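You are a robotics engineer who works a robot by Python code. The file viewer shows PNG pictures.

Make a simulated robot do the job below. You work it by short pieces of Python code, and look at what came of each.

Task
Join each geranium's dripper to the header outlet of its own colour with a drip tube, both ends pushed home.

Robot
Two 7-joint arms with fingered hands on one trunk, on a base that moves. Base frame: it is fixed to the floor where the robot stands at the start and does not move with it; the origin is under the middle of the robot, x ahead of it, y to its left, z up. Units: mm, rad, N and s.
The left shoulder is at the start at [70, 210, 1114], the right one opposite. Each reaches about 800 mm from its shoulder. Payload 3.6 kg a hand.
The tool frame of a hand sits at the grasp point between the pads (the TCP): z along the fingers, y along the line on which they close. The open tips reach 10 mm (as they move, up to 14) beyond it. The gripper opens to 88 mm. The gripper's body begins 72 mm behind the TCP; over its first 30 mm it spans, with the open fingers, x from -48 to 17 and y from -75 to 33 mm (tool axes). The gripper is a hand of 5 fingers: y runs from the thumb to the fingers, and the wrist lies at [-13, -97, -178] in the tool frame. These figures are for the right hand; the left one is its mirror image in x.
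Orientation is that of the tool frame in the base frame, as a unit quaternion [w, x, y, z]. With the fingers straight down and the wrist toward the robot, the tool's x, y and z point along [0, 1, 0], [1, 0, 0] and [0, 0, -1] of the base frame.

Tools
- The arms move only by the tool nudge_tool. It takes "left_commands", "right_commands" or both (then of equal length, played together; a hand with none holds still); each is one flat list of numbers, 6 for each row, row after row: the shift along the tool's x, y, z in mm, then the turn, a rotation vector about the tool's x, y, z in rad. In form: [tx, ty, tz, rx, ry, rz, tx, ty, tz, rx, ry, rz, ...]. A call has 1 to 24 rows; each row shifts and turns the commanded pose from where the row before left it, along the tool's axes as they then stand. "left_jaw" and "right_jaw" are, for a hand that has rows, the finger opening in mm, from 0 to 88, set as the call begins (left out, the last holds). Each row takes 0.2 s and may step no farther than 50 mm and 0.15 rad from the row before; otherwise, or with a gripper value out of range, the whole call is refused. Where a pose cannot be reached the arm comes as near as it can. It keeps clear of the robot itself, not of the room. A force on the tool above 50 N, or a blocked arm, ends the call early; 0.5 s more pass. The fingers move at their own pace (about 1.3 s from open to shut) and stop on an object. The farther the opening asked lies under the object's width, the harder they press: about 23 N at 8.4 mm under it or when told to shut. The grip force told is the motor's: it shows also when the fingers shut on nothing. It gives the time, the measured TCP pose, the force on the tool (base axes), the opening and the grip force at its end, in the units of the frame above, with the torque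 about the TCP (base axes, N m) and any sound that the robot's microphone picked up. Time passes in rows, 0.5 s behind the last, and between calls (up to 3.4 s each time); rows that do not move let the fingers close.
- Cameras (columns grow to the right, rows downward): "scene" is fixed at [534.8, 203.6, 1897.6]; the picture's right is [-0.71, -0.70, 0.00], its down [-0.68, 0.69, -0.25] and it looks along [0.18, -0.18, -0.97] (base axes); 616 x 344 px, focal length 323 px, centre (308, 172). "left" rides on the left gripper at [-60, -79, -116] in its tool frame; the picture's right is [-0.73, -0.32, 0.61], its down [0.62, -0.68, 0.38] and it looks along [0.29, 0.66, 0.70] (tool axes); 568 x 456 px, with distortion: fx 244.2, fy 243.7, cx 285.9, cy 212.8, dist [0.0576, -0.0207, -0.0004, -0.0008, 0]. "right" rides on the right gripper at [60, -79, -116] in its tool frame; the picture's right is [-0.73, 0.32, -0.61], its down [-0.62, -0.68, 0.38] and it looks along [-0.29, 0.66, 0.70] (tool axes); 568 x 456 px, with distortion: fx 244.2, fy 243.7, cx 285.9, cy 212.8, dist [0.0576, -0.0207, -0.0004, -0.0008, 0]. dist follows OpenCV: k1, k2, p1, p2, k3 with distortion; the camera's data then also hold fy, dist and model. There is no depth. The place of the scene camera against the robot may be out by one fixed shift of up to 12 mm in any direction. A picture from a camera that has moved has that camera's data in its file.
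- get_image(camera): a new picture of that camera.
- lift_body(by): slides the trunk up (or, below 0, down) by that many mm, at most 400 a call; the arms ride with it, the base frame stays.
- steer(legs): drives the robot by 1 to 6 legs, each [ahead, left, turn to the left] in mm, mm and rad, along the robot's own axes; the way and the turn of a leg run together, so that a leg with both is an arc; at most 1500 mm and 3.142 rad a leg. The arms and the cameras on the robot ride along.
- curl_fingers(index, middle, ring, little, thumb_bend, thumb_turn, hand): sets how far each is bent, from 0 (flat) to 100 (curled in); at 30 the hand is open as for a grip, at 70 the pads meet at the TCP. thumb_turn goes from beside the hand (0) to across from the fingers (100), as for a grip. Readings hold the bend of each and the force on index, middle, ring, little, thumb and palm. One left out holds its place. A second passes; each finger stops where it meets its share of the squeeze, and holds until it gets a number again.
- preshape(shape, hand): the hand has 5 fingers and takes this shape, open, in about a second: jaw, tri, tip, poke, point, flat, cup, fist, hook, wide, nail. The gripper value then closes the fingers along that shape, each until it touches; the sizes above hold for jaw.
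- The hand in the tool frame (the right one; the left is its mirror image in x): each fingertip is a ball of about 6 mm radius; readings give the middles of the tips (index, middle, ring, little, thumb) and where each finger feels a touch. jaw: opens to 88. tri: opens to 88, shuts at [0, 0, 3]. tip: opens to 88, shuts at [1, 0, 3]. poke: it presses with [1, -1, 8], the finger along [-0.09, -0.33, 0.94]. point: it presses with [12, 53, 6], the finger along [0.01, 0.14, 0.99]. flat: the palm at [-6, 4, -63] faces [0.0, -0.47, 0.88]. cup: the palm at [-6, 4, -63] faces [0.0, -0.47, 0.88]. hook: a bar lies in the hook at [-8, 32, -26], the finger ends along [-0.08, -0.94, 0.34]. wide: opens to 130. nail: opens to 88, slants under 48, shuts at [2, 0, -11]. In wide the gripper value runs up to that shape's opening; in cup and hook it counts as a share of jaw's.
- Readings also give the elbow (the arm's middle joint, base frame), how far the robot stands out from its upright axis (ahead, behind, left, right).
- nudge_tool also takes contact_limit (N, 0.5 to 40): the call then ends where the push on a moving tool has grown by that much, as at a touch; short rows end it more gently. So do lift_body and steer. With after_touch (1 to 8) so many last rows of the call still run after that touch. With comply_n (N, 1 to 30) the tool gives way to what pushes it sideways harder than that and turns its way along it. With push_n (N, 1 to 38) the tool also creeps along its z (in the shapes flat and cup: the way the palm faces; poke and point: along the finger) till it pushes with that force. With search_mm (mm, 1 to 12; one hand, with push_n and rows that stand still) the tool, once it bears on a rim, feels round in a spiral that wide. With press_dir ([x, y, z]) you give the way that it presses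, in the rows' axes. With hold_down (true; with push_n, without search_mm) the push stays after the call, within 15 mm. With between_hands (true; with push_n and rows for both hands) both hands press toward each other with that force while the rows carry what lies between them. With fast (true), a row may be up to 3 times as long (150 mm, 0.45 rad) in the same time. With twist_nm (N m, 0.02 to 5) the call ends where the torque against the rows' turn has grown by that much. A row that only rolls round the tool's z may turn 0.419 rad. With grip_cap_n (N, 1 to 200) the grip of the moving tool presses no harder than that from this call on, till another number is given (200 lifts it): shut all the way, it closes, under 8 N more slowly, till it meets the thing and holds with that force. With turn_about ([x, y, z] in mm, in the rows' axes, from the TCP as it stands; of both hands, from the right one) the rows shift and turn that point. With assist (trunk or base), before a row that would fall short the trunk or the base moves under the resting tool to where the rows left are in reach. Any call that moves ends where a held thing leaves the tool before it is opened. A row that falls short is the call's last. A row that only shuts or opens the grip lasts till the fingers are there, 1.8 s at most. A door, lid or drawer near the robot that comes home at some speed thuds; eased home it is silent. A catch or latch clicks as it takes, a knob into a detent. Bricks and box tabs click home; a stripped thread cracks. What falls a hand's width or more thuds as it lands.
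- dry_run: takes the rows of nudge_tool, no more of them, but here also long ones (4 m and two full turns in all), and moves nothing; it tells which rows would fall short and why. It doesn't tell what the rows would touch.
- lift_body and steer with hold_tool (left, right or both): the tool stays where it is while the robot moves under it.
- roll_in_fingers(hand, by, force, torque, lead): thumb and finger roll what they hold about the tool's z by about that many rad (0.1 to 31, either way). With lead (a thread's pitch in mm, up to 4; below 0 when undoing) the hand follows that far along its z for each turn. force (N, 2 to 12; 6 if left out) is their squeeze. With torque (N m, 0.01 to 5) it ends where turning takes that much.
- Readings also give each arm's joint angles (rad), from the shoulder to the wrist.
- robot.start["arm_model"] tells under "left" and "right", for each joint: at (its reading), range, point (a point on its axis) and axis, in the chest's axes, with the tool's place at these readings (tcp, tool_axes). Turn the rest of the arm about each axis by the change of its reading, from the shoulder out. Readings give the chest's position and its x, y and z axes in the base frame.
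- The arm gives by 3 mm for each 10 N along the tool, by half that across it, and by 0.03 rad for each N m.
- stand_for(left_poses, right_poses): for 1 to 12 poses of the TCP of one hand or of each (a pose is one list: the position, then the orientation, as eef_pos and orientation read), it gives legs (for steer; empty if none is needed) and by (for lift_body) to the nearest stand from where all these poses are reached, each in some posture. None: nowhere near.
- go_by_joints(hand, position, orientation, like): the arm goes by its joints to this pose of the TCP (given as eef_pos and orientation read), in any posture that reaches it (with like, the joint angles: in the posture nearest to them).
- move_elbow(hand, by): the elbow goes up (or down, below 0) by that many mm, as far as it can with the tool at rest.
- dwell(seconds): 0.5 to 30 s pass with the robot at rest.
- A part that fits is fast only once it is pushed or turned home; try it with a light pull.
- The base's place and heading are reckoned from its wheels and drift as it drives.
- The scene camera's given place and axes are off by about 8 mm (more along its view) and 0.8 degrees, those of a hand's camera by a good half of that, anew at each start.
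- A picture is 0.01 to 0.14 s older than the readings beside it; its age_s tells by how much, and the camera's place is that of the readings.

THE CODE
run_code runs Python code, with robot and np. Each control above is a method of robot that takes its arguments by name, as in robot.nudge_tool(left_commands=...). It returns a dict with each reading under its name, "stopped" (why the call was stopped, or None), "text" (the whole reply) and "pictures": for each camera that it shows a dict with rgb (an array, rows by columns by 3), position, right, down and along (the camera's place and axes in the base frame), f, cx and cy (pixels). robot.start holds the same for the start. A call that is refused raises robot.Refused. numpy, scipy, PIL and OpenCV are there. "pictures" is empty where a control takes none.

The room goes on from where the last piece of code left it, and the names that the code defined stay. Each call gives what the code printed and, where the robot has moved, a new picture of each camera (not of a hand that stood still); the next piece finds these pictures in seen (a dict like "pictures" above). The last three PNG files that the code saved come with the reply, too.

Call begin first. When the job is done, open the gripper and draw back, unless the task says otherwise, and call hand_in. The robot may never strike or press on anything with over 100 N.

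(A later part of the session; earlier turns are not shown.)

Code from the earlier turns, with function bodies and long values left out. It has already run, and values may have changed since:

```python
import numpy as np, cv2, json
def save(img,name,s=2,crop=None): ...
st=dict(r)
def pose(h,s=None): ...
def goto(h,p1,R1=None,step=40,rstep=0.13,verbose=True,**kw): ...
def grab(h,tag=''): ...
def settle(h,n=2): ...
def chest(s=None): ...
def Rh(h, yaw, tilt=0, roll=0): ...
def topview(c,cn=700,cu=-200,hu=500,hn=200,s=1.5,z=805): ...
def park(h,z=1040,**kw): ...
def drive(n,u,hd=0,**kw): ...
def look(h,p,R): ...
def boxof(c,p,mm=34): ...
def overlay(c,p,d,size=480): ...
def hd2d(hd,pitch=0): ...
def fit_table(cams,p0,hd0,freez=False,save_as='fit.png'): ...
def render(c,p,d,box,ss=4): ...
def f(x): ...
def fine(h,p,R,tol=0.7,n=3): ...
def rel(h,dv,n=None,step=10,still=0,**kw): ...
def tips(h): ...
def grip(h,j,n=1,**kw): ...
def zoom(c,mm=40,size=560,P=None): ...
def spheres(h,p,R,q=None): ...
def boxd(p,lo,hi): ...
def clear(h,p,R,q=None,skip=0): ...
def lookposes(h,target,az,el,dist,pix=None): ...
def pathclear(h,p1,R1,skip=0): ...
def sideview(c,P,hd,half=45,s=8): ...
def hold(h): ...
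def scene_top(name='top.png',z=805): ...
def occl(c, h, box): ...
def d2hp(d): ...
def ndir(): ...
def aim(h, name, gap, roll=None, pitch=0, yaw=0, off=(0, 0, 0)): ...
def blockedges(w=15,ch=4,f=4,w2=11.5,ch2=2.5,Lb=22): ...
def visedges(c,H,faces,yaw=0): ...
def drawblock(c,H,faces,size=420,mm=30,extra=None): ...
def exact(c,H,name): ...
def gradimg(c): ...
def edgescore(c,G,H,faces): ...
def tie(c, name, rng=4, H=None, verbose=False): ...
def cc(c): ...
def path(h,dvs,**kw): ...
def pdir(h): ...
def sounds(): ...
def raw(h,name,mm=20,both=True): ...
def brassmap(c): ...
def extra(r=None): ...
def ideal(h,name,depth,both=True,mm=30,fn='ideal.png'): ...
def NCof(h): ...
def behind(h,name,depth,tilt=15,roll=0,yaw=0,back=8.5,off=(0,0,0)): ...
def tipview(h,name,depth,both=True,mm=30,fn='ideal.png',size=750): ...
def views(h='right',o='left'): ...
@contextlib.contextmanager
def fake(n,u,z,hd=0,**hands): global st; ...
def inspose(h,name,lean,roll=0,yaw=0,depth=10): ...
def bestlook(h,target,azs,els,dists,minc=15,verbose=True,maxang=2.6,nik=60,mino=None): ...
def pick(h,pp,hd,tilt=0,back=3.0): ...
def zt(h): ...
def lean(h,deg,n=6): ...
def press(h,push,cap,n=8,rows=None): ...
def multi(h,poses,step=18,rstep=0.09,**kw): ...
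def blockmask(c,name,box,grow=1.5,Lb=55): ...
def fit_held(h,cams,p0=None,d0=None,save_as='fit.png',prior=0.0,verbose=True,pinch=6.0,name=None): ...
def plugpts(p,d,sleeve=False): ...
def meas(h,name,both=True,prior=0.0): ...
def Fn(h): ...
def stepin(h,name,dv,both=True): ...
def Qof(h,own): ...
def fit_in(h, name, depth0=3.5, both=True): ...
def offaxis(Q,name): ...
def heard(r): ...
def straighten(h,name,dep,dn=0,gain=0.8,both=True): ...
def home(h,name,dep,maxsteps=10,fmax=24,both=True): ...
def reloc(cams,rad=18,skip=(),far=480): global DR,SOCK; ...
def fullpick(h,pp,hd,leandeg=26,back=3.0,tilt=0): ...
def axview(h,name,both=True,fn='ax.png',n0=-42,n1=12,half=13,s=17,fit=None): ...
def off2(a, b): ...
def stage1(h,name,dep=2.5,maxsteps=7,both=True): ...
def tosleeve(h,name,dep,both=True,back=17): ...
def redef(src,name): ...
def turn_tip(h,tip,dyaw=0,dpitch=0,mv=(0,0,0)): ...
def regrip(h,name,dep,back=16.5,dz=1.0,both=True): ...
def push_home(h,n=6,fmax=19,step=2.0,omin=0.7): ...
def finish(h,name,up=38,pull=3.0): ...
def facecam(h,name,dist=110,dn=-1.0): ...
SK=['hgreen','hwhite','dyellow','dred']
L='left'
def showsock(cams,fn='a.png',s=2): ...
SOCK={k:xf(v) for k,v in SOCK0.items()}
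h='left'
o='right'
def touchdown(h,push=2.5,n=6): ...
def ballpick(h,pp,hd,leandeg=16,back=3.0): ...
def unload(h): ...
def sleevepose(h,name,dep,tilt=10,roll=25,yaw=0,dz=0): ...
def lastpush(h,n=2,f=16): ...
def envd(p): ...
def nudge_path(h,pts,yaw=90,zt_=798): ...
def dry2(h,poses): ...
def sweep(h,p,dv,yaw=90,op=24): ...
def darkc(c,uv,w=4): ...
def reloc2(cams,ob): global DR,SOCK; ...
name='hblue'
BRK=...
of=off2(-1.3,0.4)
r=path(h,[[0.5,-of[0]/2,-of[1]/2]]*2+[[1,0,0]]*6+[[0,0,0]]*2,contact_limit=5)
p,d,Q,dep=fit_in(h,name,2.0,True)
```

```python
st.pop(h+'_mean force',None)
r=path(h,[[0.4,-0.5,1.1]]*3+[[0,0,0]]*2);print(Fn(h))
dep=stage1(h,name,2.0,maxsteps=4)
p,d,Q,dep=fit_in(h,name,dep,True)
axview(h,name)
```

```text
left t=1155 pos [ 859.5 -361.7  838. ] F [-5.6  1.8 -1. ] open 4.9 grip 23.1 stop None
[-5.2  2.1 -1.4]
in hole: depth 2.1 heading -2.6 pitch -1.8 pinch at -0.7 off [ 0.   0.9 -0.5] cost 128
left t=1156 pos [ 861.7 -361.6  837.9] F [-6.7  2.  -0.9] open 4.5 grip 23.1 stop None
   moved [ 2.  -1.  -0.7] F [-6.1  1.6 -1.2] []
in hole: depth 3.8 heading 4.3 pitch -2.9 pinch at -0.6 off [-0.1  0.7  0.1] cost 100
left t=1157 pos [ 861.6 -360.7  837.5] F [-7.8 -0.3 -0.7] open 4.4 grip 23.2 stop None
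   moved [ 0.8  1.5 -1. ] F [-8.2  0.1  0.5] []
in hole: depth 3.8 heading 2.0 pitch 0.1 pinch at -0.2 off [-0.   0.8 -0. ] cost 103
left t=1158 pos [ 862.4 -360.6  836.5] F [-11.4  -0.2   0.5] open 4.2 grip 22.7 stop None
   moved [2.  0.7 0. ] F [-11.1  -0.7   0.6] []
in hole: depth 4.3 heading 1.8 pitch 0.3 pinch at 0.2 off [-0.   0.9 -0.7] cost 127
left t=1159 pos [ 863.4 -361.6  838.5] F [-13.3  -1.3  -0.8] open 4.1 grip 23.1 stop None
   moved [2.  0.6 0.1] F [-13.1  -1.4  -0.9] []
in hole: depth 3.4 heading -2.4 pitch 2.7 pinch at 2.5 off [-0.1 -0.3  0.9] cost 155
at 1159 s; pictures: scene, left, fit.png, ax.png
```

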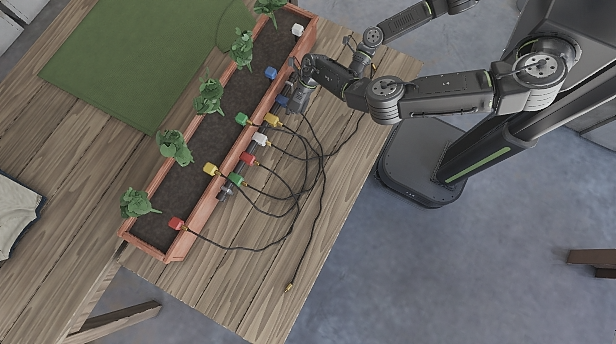

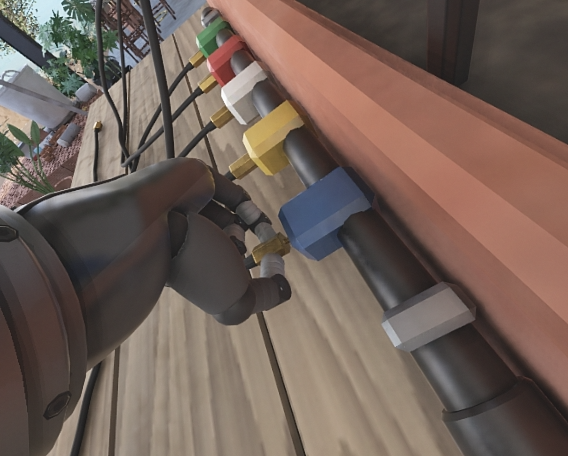

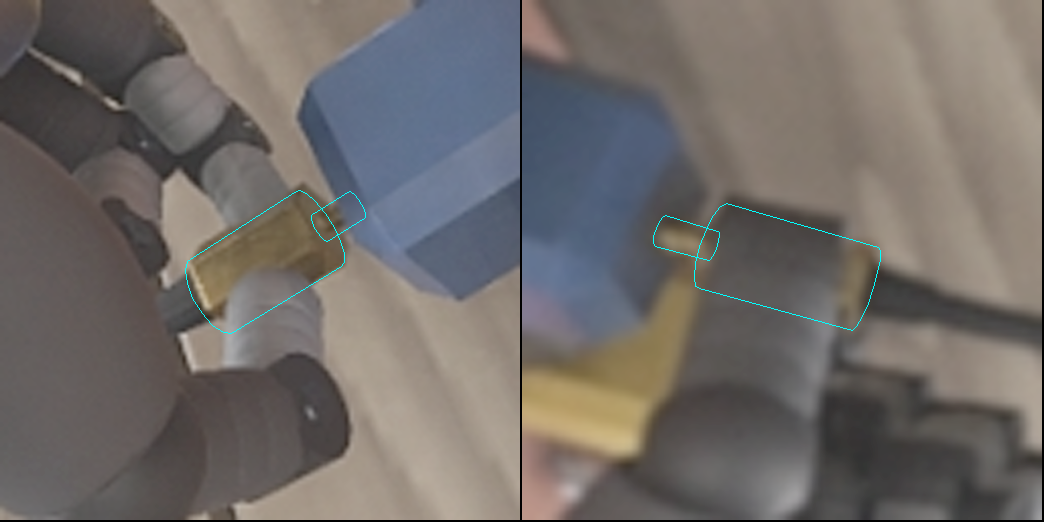

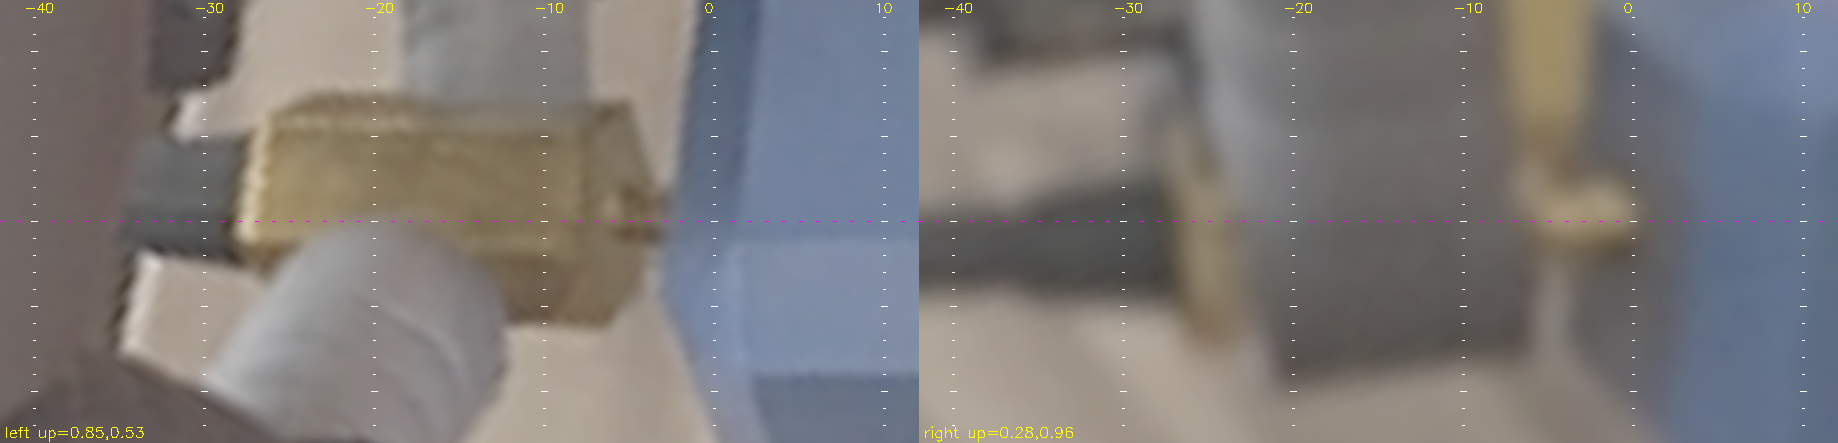

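```python
st.pop(h+'_mean force',None)
r=path(h,[[0.3,-0.6,0.4]]*2+[[0,0,0]]*2);print(Fn(h),heard(r))
unload(h)
grip(h,17,n=1,grip_cap_n=200)
ps,Rs=sleevepose(h,name,5.0,12,6)
print(ps,pose(h)[0],[round(envd(a)-r) for a,r in spheres(h,ps+[10,0,0],Rs)])
goto(h,ps,Rs,step=5,rstep=0.04);settle(h,2)
p,d,Q,dep=fit_in(h,name,5,True)
print((tips(h)[[0,4]]-SOCK[name]).round(1))
axview(h,name,n0=-48,n1=6)
```

```text
left t=1160 pos [ 863.7 -361.5  838.7] F [-13.2  -0.7  -0.9] open 4.1 grip 22.9 stop None
[-13.4  -1.1  -0.5] []
left t=1161 pos [ 862.7 -362.   837.7] F [-3.3 -0.8  0. ] open 5.4 grip 22.6 stop None
left t=1163 pos [ 862.  -360.4  837. ] F [-0.   0.2  0.8] open 17.6 grip 0.1 stop None
   tips [-1.5, 15.3, -10.6] [-1.4, -16.2, -11.0] ff [0.0, 0.0, 0.0, 0.1, 0.0, 0.0]
[ 847.3 -362.3  837.4] [ 862.  -360.4  837. ] [3, 9, 12, 41, 75, 19, 58]
left t=1164 pos [ 847.3 -364.9  837.3] F [-0.   0.3 -0.6] open 17.6 grip 0.1 stop None
   err [-0.  -2.5 -0.1] rot 0.004
in hole: depth 4.1 heading -0.2 pitch 2.6 pinch at -15.7 off [-0.1 -2.5  1.7] cost 101
[[-34.5  13.3  -2.1]
 [-34.3 -17.1   1.2]]
at 1164 s; pictures: scene, left, fit.png, ax.png
```

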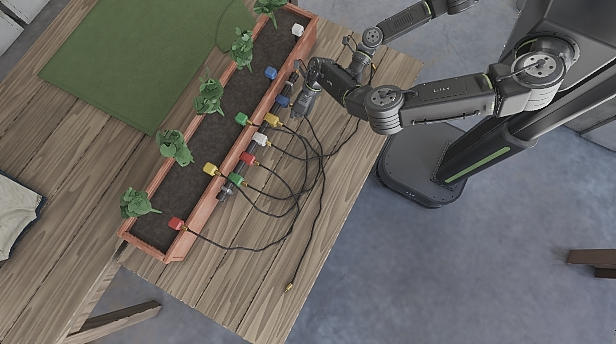

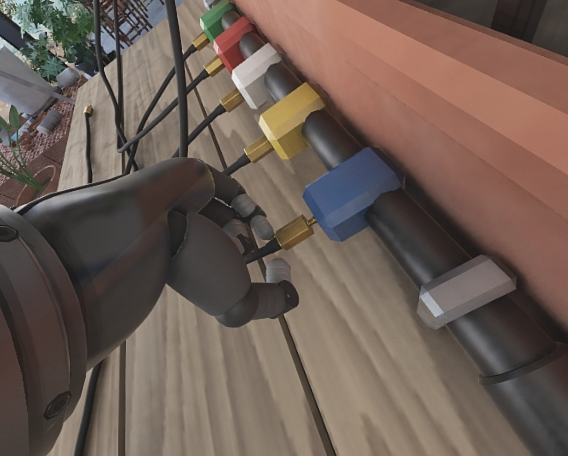

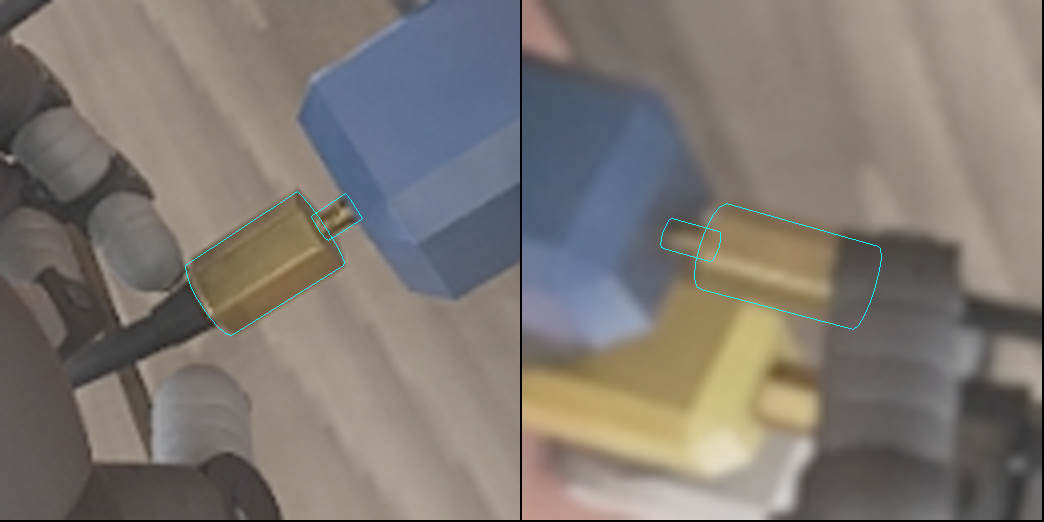

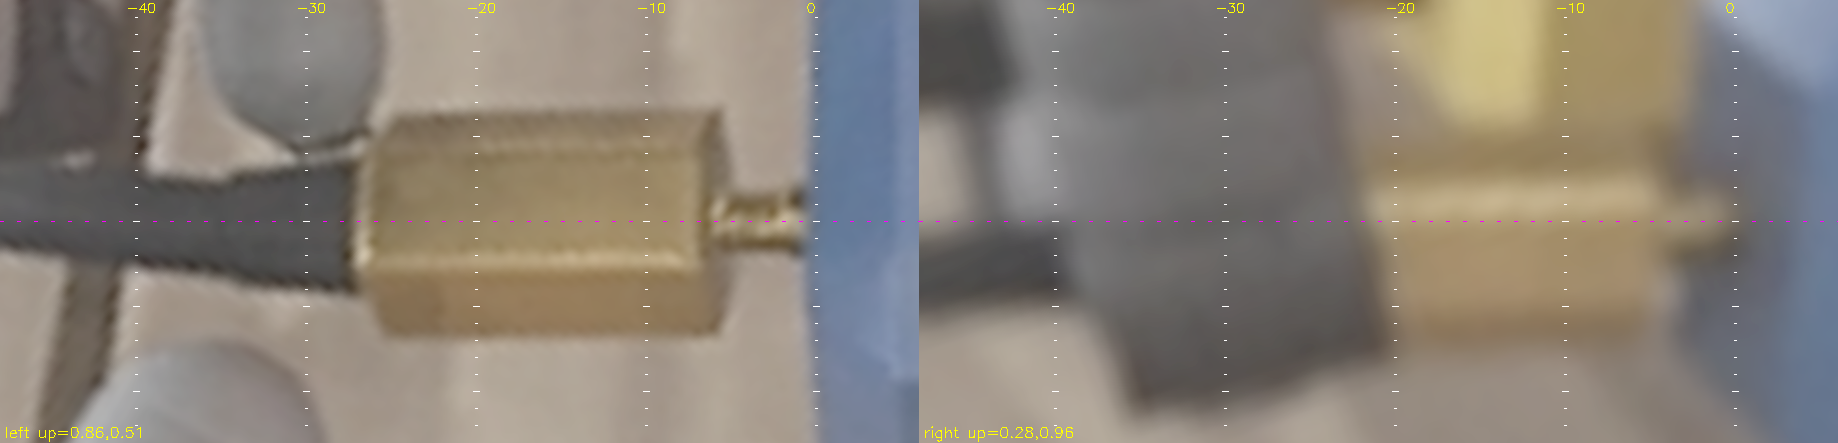

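```python
rel(h,[-0.7,2.6,-0.2],n=1,still=2)
grip(h,0,n=5,grip_cap_n=5);hold(h)
grip(h,0,n=2,grip_cap_n=13);hold(h);st.pop(h+'_mean force',None)
p,d,Q,dep=fit_in(h,name,4.5,True)
axview(h,name,n0=-48,n1=6)
```

```text
left t=1165 pos [ 847.  -359.7  837.3] F [-0.2  0.7 -0.1] open 17.6 grip 0.2 stop None
left t=1167 pos [ 847.  -359.9  837.3] F [ 0.2  0.2 -1.2] open 3.9 grip 5.3 stop None
   tips [-2.6, 5.8, -10.9] [-2.3, -10.9, -11.9] ff [3.2, 0.0, 0.0, 0.0, 2.3, 0.0]
   tips [-2.6, 5.8, -10.9] [-2.3, -10.9, -11.9] ff [3.2, 0.0, 0.0, 0.0, 2.3, 0.0] ['left_touch: [[-4.0, 2.1, -10.2], -, -, -, [-3.1, -6.3, -10.0]]']
left t=1168 pos [ 846.7 -359.7  837.5] F [-1.3  0.6  0.1] open 1.5 grip 13.1 stop None
   tips [-3.8, 5.1, -10.3] [-1.2, -9.7, -12.4] ff [7.9, 0.0, 0.1, 0.0, 6.0, 0.1]
   tips [-3.8, 5.1, -10.3] [-1.2, -9.7, -12.4] ff [7.9, 0.0, 0.1, 0.0, 6.0, 0.1] ['left_touch: [[-3.9, 1.6, -9.6], -, -, -, [-2.6, -6.3, -9.9]]']
in hole: depth 4.3 heading 0.8 pitch 1.5 pinch at -16.3 off [-0.   1.6  1. ] cost 119
at 1168 s; pictures: scene, left, fit.png, ax.png
```

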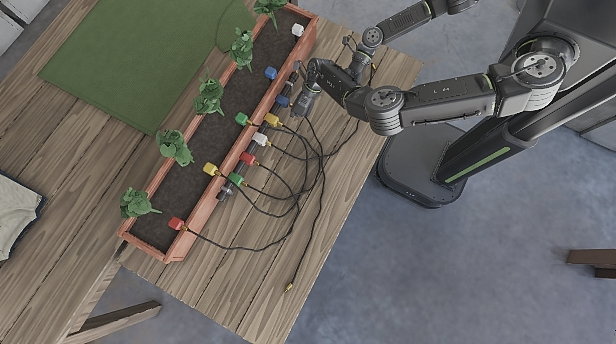

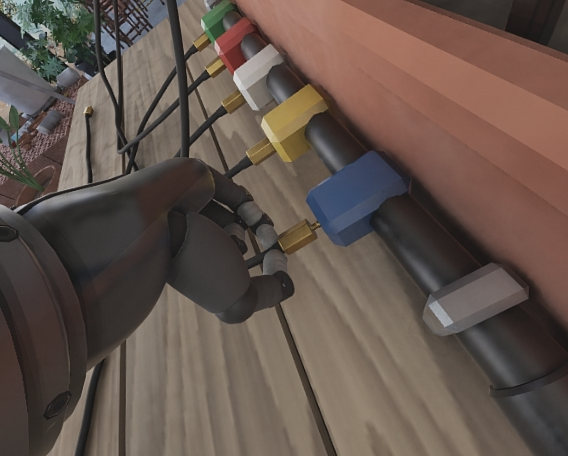

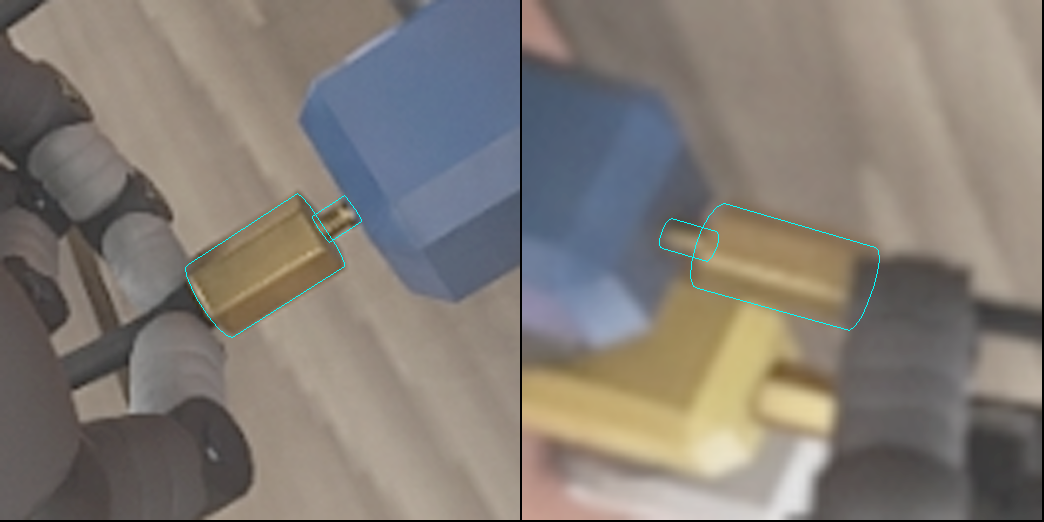

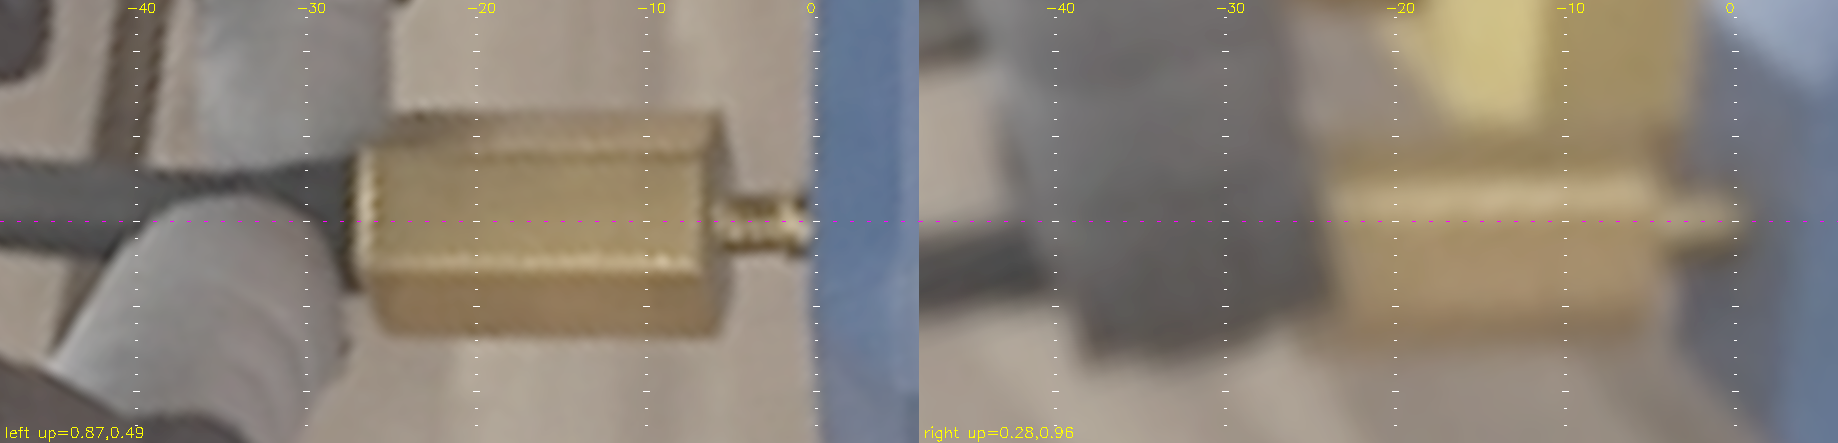

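```python
sn,dep=home(h,name,4.5,maxsteps=7,fmax=18)
print(sn,dep);hold(h)
axview(h,name,n0=-48,n1=6)
```

```text
in hole: depth 4.2 heading 0.5 pitch 1.9 pinch at -16.1 off [-0.1  1.4  1.2] cost 117
left t=1169 pos [ 847.3 -361.2  837.5] F [-4.6  0.3  0.2] open 1.6 grip 12.8 stop None
   moved [2.  0.2 0.9] F [-3.9  0.6 -0.1] []
in hole: depth 3.9 heading -1.2 pitch 2.4 pinch at -15.5 off [-0.1  0.8  2.6] cost 113
left t=1170 pos [ 848.7 -359.3  839.1] F [-6.8  1.6 -0.5] open 1.5 grip 12.7 stop None
   moved [ 2.  -0.6  1.1] F [-6.2  1.4 -0.3] []
in hole: depth 3.9 heading -1.2 pitch 1.0 pinch at -14.5 off [-0.   0.9  2.3] cost 107
left t=1171 pos [ 850.5 -359.8  840.7] F [-10.2   2.1  -0.9] open 1.2 grip 13.4 stop None
   moved [ 2.  -0.6  0.4] F [-9.7  2.  -0.5] []
in hole: depth 4.1 heading -2.3 pitch 0.2 pinch at -13.4 off [0.  0.6 3. ] cost 90
left t=1172 pos [ 849.4 -361.   840.1] F [-14.3   2.5  -0.6] open 1.0 grip 13.2 stop None
   moved [ 2.  -1.1  0.1] F [-14.1   2.3  -0.9] []
in hole: depth 5.0 heading -0.9 pitch -0.4 pinch at -13.3 off [0.  0.3 3.5] cost 89
left t=1172 pos [ 852.6 -360.8  840.8] F [-16.6   3.   -0.2] open 1.0 grip 13.1 stop None
   moved [ 2.  -0.4 -0.2] F [-16.5   2.9  -0.8] []
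in hole: depth 5.3 heading -0.5 pitch 0.1 pinch at -12.8 off [0.  1.  1.9] cost 74
left t=1173 pos [ 855.2 -361.7  840.2] F [-14.3   2.8  -1.1] open 1.0 grip 12.9 stop None
   moved [ 2.  -0.2  0.1] F [-13.9   2.3  -0.8] ['heard: snap']
in hole: depth 7.6 heading 0.5 pitch -1.5 pinch at -11.6 off [0.  1.1 1.7] cost 51
left t=1174 pos [ 855.3 -361.9  839.9] F [-19.    1.6   1.5] open 1.0 grip 12.9 stop None
   moved [ 2.   0.2 -0.6] F [-18.7   2.5   0.5] []
in hole: depth 7.6 heading 0.9 pitch -1.2 pinch at -11.5 off [0.  1.1 1.6] cost 51
True 7.624612343502537
   tips [-2.9, 5.1, -10.3] [0.7, -8.9, -11.6] ff [20.8, 0.0, 0.0, 0.0, 6.6, 0.0] ['left_touch: [[-5.3, 1.9, -7.0], -, -, -, [-0.6, -4.4, -10.2]]']
at 1174 s; pictures: scene, left, fit.png, ax.png
```

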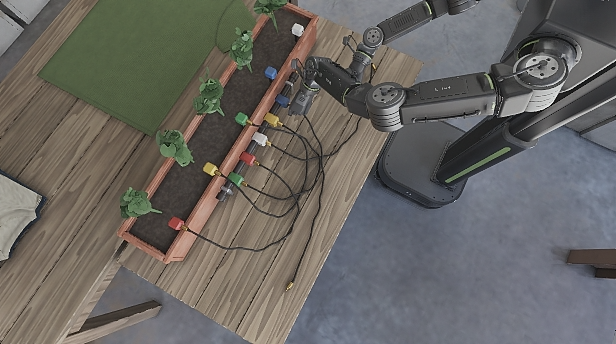

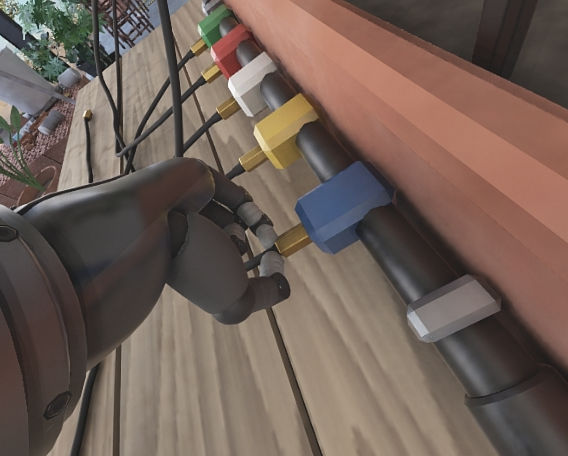

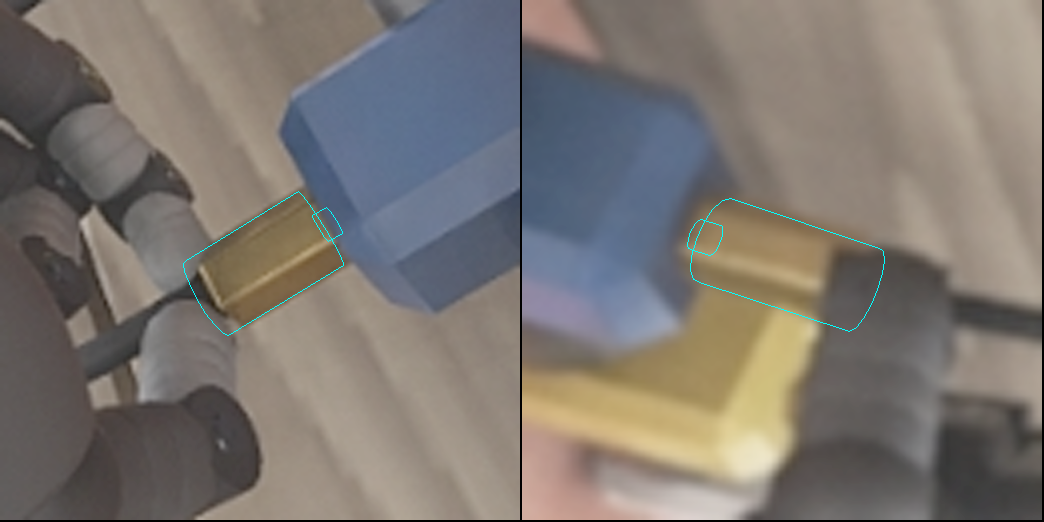

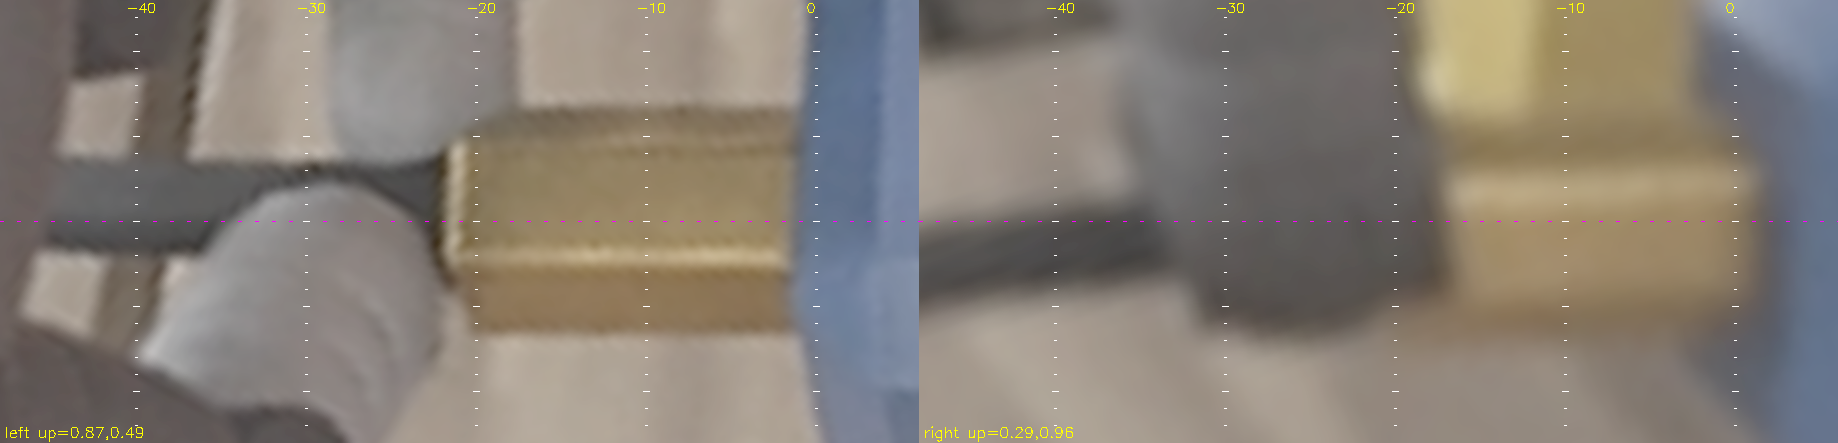

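```python
finish(h,name)
SK.append('hblue')
rel(h,[-24,0,38],step=12);rel(h,[-50,-20,40],step=20)
goto(o,BRK[0]+[-20,-150,80],BRK[1]);park(o)
print(np.round(st[o+'_joint angles'],2))
c3=look(h,[700,-590,930],Rh(h,90,18))
save(topview(cc(c3),690,-640,180,110,3.6,803),'a.png',1)
```

```text
left t=1175 pos [ 854.9 -362.   839.8] F [-5.6  2.4  0.6] open 1.1 grip 12.6 stop None
[-6.8  1.7  1. ] []
left t=1176 pos [ 853.8 -360.8  840. ] F [2.7 1.7 1.2] open 1.0 grip 13.3 stop None
[1.7 2.2 0.2] []
left t=1177 pos [ 853.5 -360.7  840.4] F [ 5.1  2.  -1.2] open 0.9 grip 12.7 stop None
[ 4.5  1.5 -0.7] []
left t=1179 pos [ 852.5 -361.9  841.2] F [ 0.2  0.4 -0.1] open 27.1 grip 0.1 stop None
   tips [-1.1, 18.9, -11.2] [0.0, -20.2, -11.7] ff [0.0, 0.0, 0.0, 0.0, 0.0, 0.0]
left t=1180 pos [ 844.9 -358.8  840.5] F [-0.4 -0.7  0.3] open 27.1 grip 0.0 stop None
left t=1181 pos [ 819.2 -360.   877.7] F [-0.5  0.1  0.3] open 27.1 grip 0.1 stop None
left t=1182 pos [ 771.1 -382.1  918.7] F [-0.9 -0.   0.2] open 27.1 grip 0.1 stop None
right t=1184 pos [ 733.2 -618.   976.7] F [ 0.4  0.2 -0.6] open 26.9 grip 0.0 stop None
   err [1.3 1.5 2.7] rot 0.003
right t=1189 pos [ 734.6 -929.9 1038.1] F [ 0.1  0.1 -0.5] open 26.9 grip 0.1 stop None
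   err [-2.4 -3.2 -1.9] rot 0.008
[ 1.1  1.4 -1.4  2.3  0.6 -0.8  1.4]
at 1193 s; pictures: scene, right, left, ax.png, a.png
```

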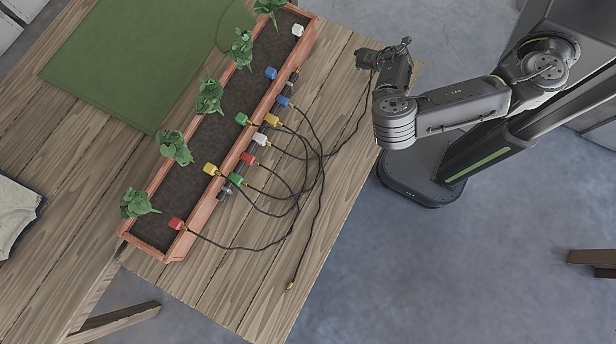

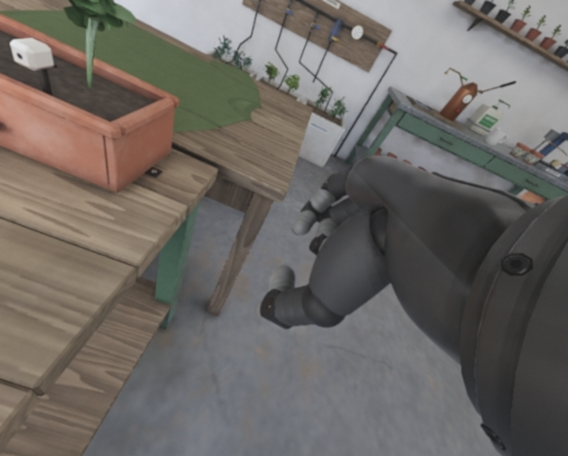

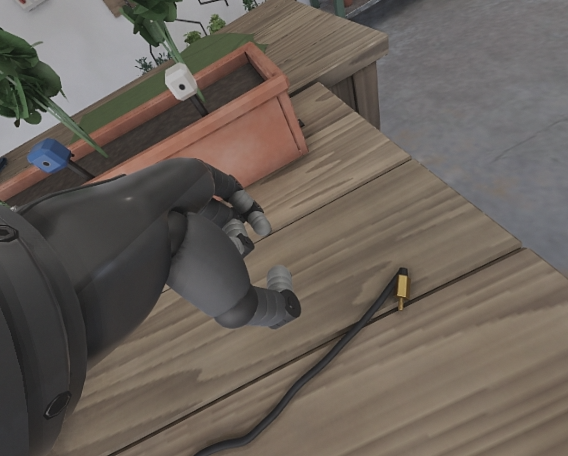

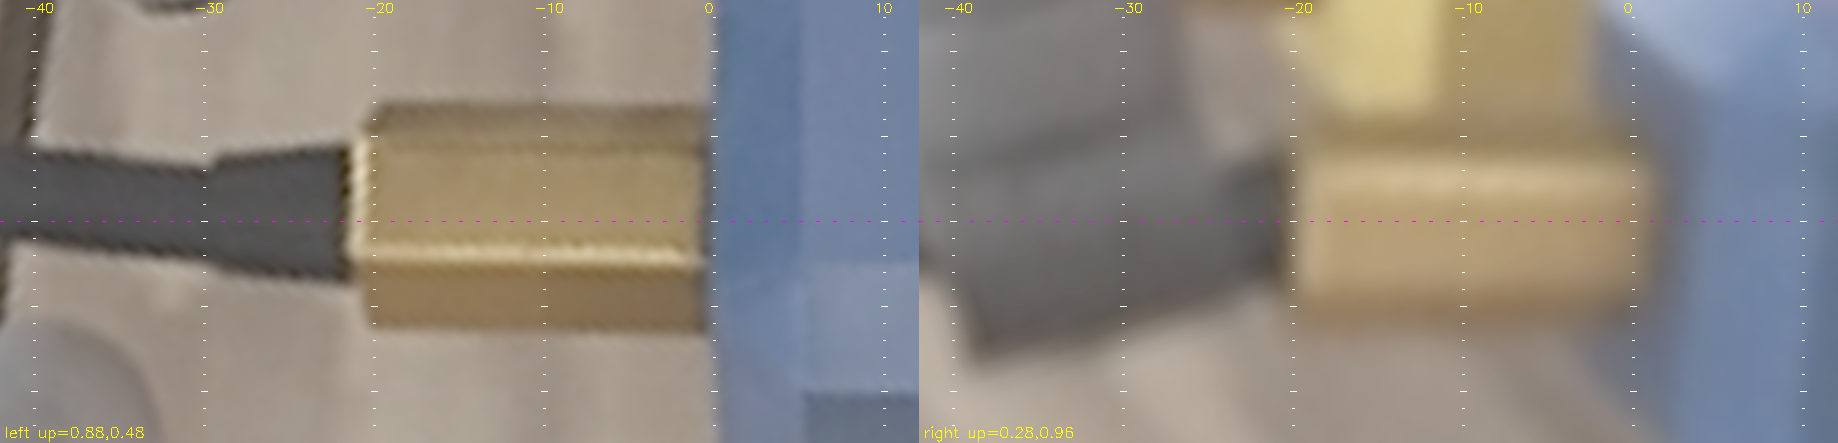

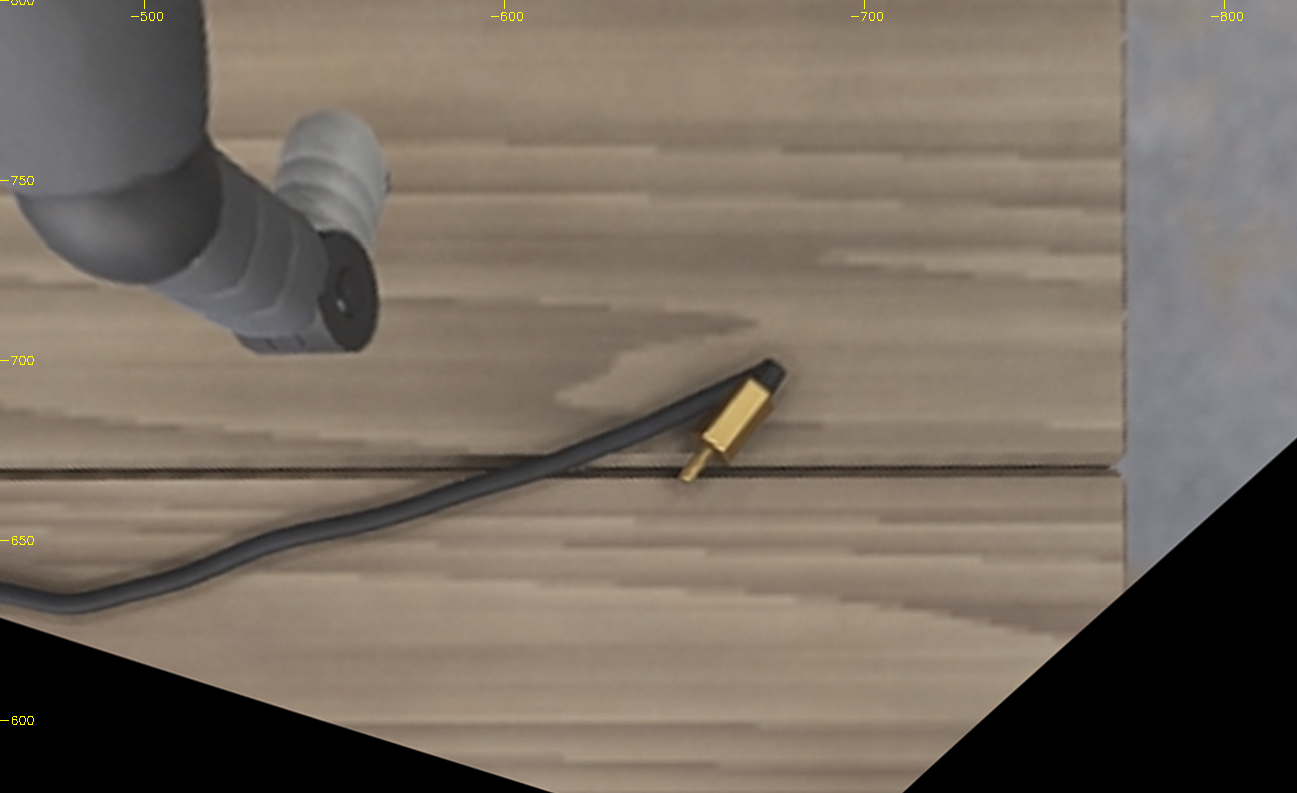

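```python
park(h)
drive(246,-865,0)
c1=look(L,[790,-560,960],Rh(L,60,35,0));c2=look(L,[800,-450,960],Rh(L,35,40,0));c3=look(L,[830,-520,970],Rh(L,20,25,10))
reloc([c1,c2,c3],skip=SK,rad=14,far=400)
print({k:v.round(1).tolist() for k,v in SOCK.items() if k not in SK},chest()[0])
c3=look(h,[690,-570,900],Rh(h,85,15))
save(topview(cc(c3),690,-640,180,110,3.6,803),'a.png',1)
```

```text
left t=1195 pos [ 738.2 -465.3 1038. ] F [-0.4 -0.8 -1.4] open 27.1 grip 0.0 stop None
   err [ 0.8  1.3 -2. ] rot 0.004
robot [250.039, -863.483, -0.003] None
reloc [ 3.5 16.1  0.1] yaw deg 0.01 [(0, 'dblue'), (0, 'dwhite'), (1, 'dblue'), (1, 'dwhite'), (2, 'dwhite')] px [0.03, 0.01, 0.03, 0.05, 0.03]
{'dblue': [930.7, -378.6, 969.7], 'dwhite': [930.9, -558.7, 969.7]} [ 249.5 -865.5 1262.8]
at 1206 s; pictures: scene, right, left, a.png
```

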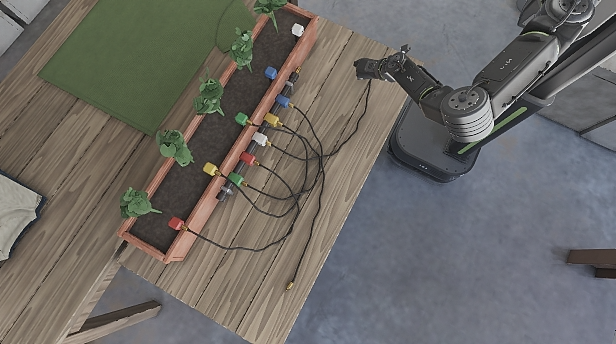

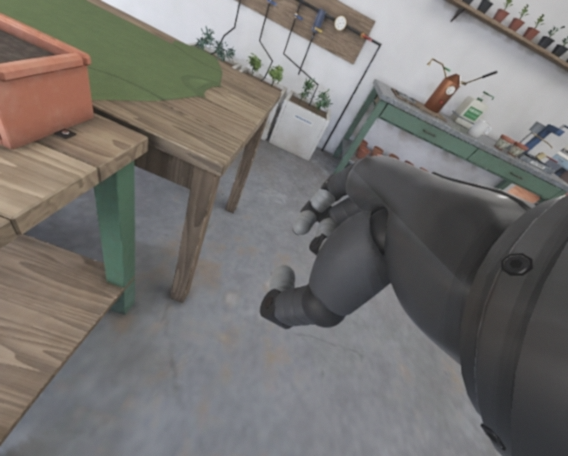

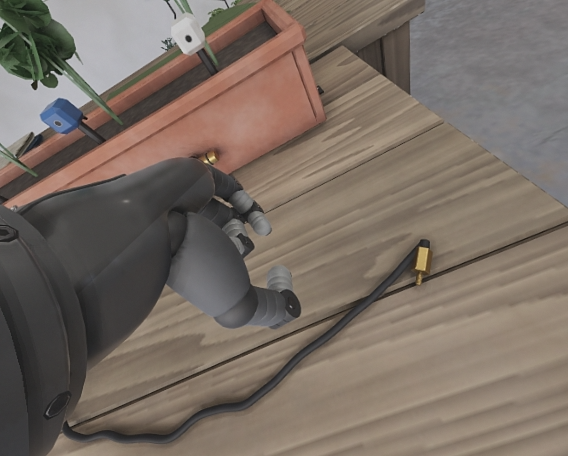

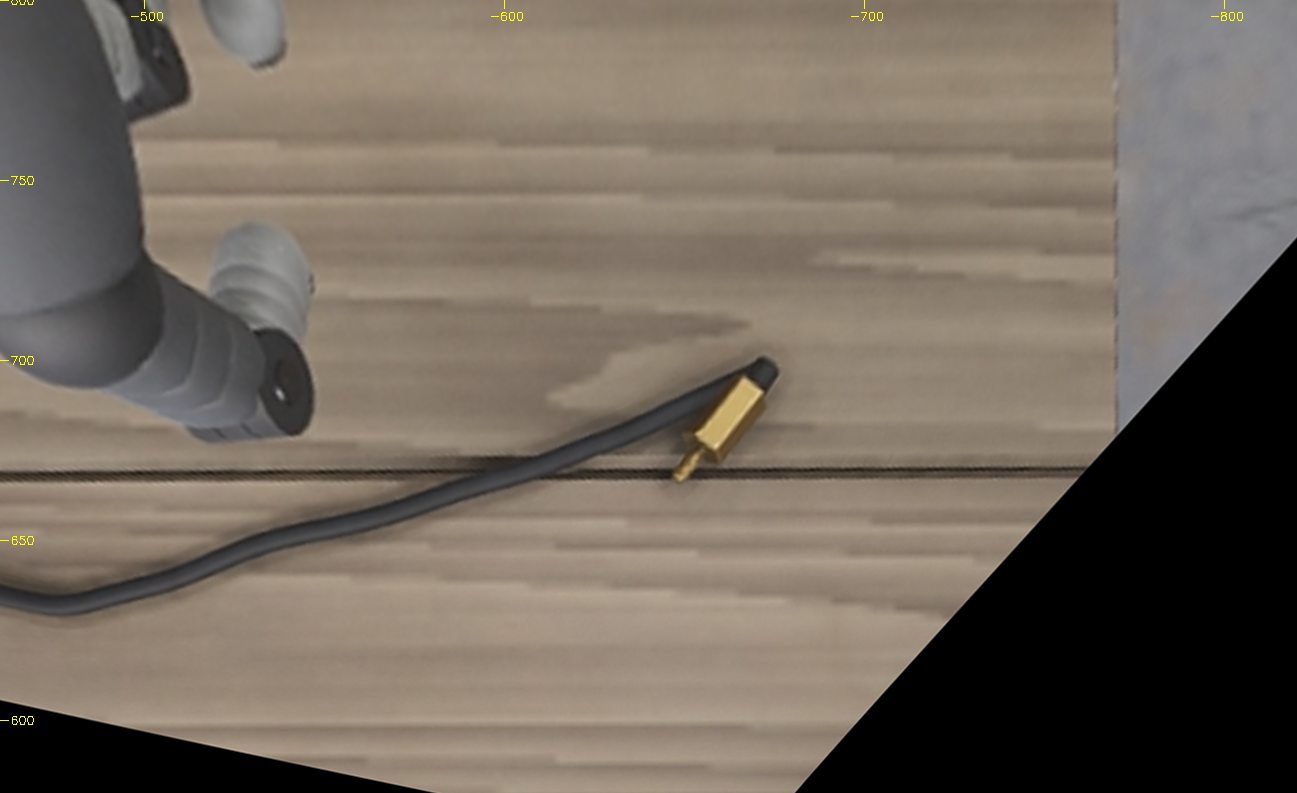

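```python
grip(h,20,grip_cap_n=200)
ims=pick(h,np.array([671.5,-606,806.4]),-70,0,0)
save(np.hstack(ims),'a.png',1)
press(h,4,8,4)
Rg=pose(h)[1];p0=pose(h)[0]
multi(h,[(p0+[8,4,3],Rg),(p0+[45,25,3],Rh(h,76,0)),(p0+[52,80,3],Rh(h,82,0))],step=6);hold(h)
c3=grab(h)
save(topview(cc(c3),700,-600,150,90,4,803),'b.png',1)
```

```text
left t=1207 pos [ 688.6 -571.3  899.2] F [-1.4  0.5 -0.1] open 19.2 grip 0.1 stop None
   tips [-2.4, 16.7, -9.5] [-1.7, -16.4, -12.1] ff [0.1, 0.0, 0.0, 0.0, 0.1, 0.0]
left t=1214 pos [ 673.  -603.2  794.9] F [ 1.  -0.5  0.9] open 19.7 grip 0.0 stop None
[[ 688.9 -600.6  806.6]
 [ 657.7 -610.6  806.9]] [ 671.5 -606.   806.4]
   tips [-2.9, 15.9, -11.6] [-1.8, -16.8, -12.1] ff [0.9, 0.0, 0.0, 0.1, 0.1, 0.1] ['left_touch: [[-4.4, 13.0, -4.5], -, -, -, -]']
left t=1217 pos [ 672.4 -602.7  797.3] F [ 0.6 -0.7  3.4] open 0.0 grip 4.5 stop None
   tips [-2.8, 4.7, -10.1] [-2.4, -9.0, -10.8] ff [2.2, 0.1, 0.0, 0.1, 0.4, 0.0] ['left_touch: [[-6.2, 2.3, -4.0], -, -, -, [0.8, -5.2, -3.9]]']
left t=1218 pos [ 671.9 -602.7  796.9] F [-0.6  0.4  3.9] open 0.8 grip 8.0 stop None
   tips [-7.5, 3.7, -10.3] [-4.1, -10.5, -10.4] ff [0.3, 0.0, 0.1, 0.0, 2.6, 0.1] ['left_touch: [[-7.0, 3.1, -3.9], -, -, -, [-1.2, -5.3, -4.0]]']
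left t=1222 pos [ 724.9 -521.6  797.4] F [-0.  -0.8  0.1] open 0.2 grip 7.7 stop None
   tips [-7.5, 3.7, -10.3] [-4.1, -10.5, -10.4] ff [0.0, 0.1, 0.1, 0.1, 0.1, 0.0] []
at 1222 s; pictures: scene, left, a.png, b.png
```

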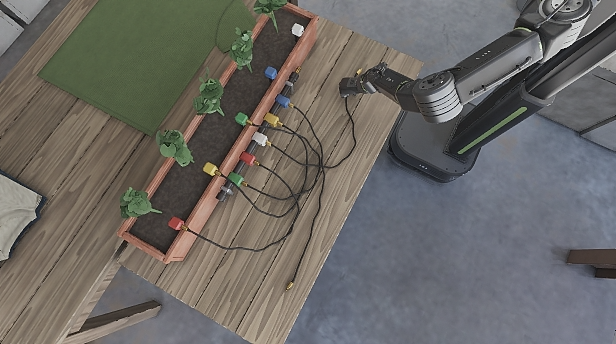

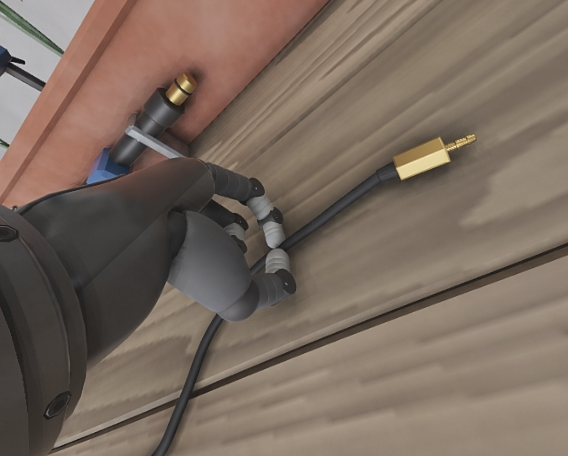

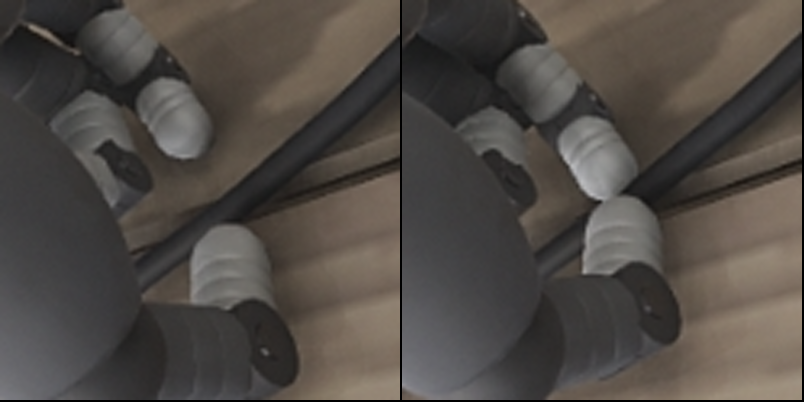

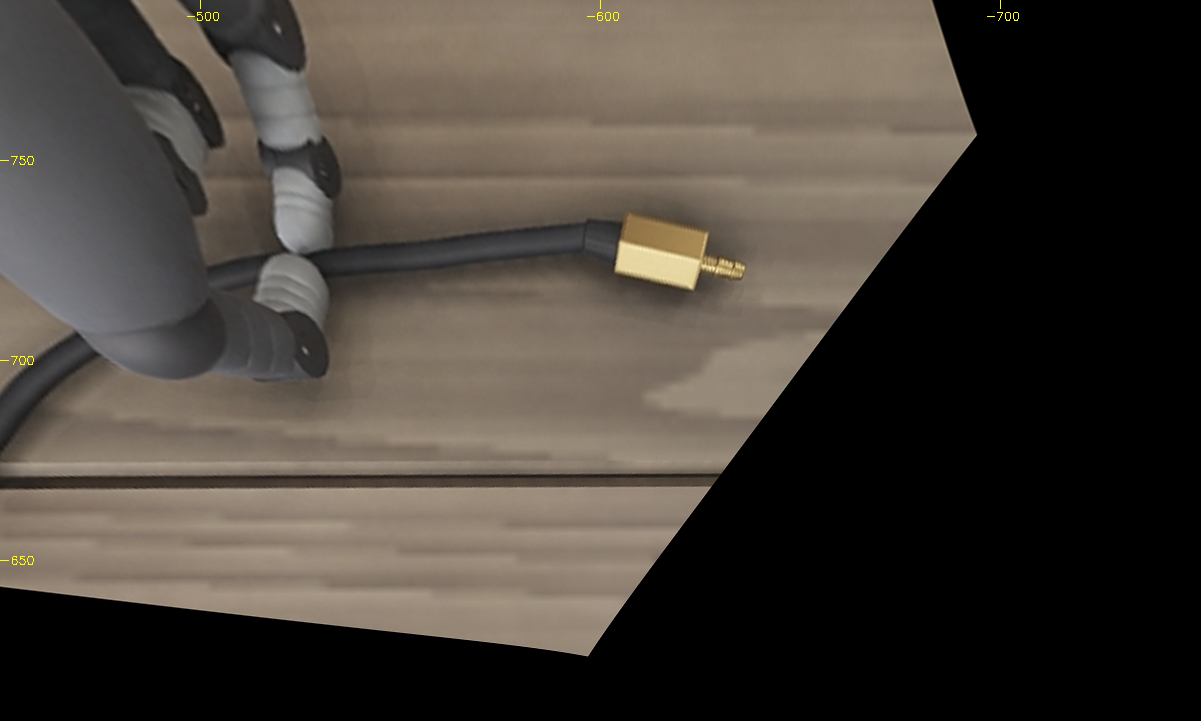

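```python
grip(h,20,n=2,grip_cap_n=200);rel(h,[0,0,35],n=3)
c2=look(h,[725,-585,865],Rh(h,95,20))
pp,hd=fit_table([c2],[726,-614,806.4],-100)
print(dry2(h,[(pp+[0,0,30],Rh(h,-hd,0)),(pp+[0,0,-11],Rh(h,-hd,0)),(pp+[0,0,-10],Rh(h,-hd,17))]))
```

```text
left t=1224 pos [ 724.9 -521.6  797.4] F [ 0.1 -0.3 -0.2] open 21.2 grip 0.1 stop None
   tips [-2.2, 17.2, -11.4] [-2.0, -18.0, -12.1] ff [0.1, 0.0, 0.0, 0.0, 0.0, 0.1]
left t=1225 pos [ 724.7 -522.2  833.2] F [ 0.3  0.1 -0.1] open 20.3 grip 0.1 stop None
plug [ 756.3 -584.1  806.4] heading -159.0 cost 50.0
every row is in reach
at 1227 s; pictures: scene, left, fit.png
```

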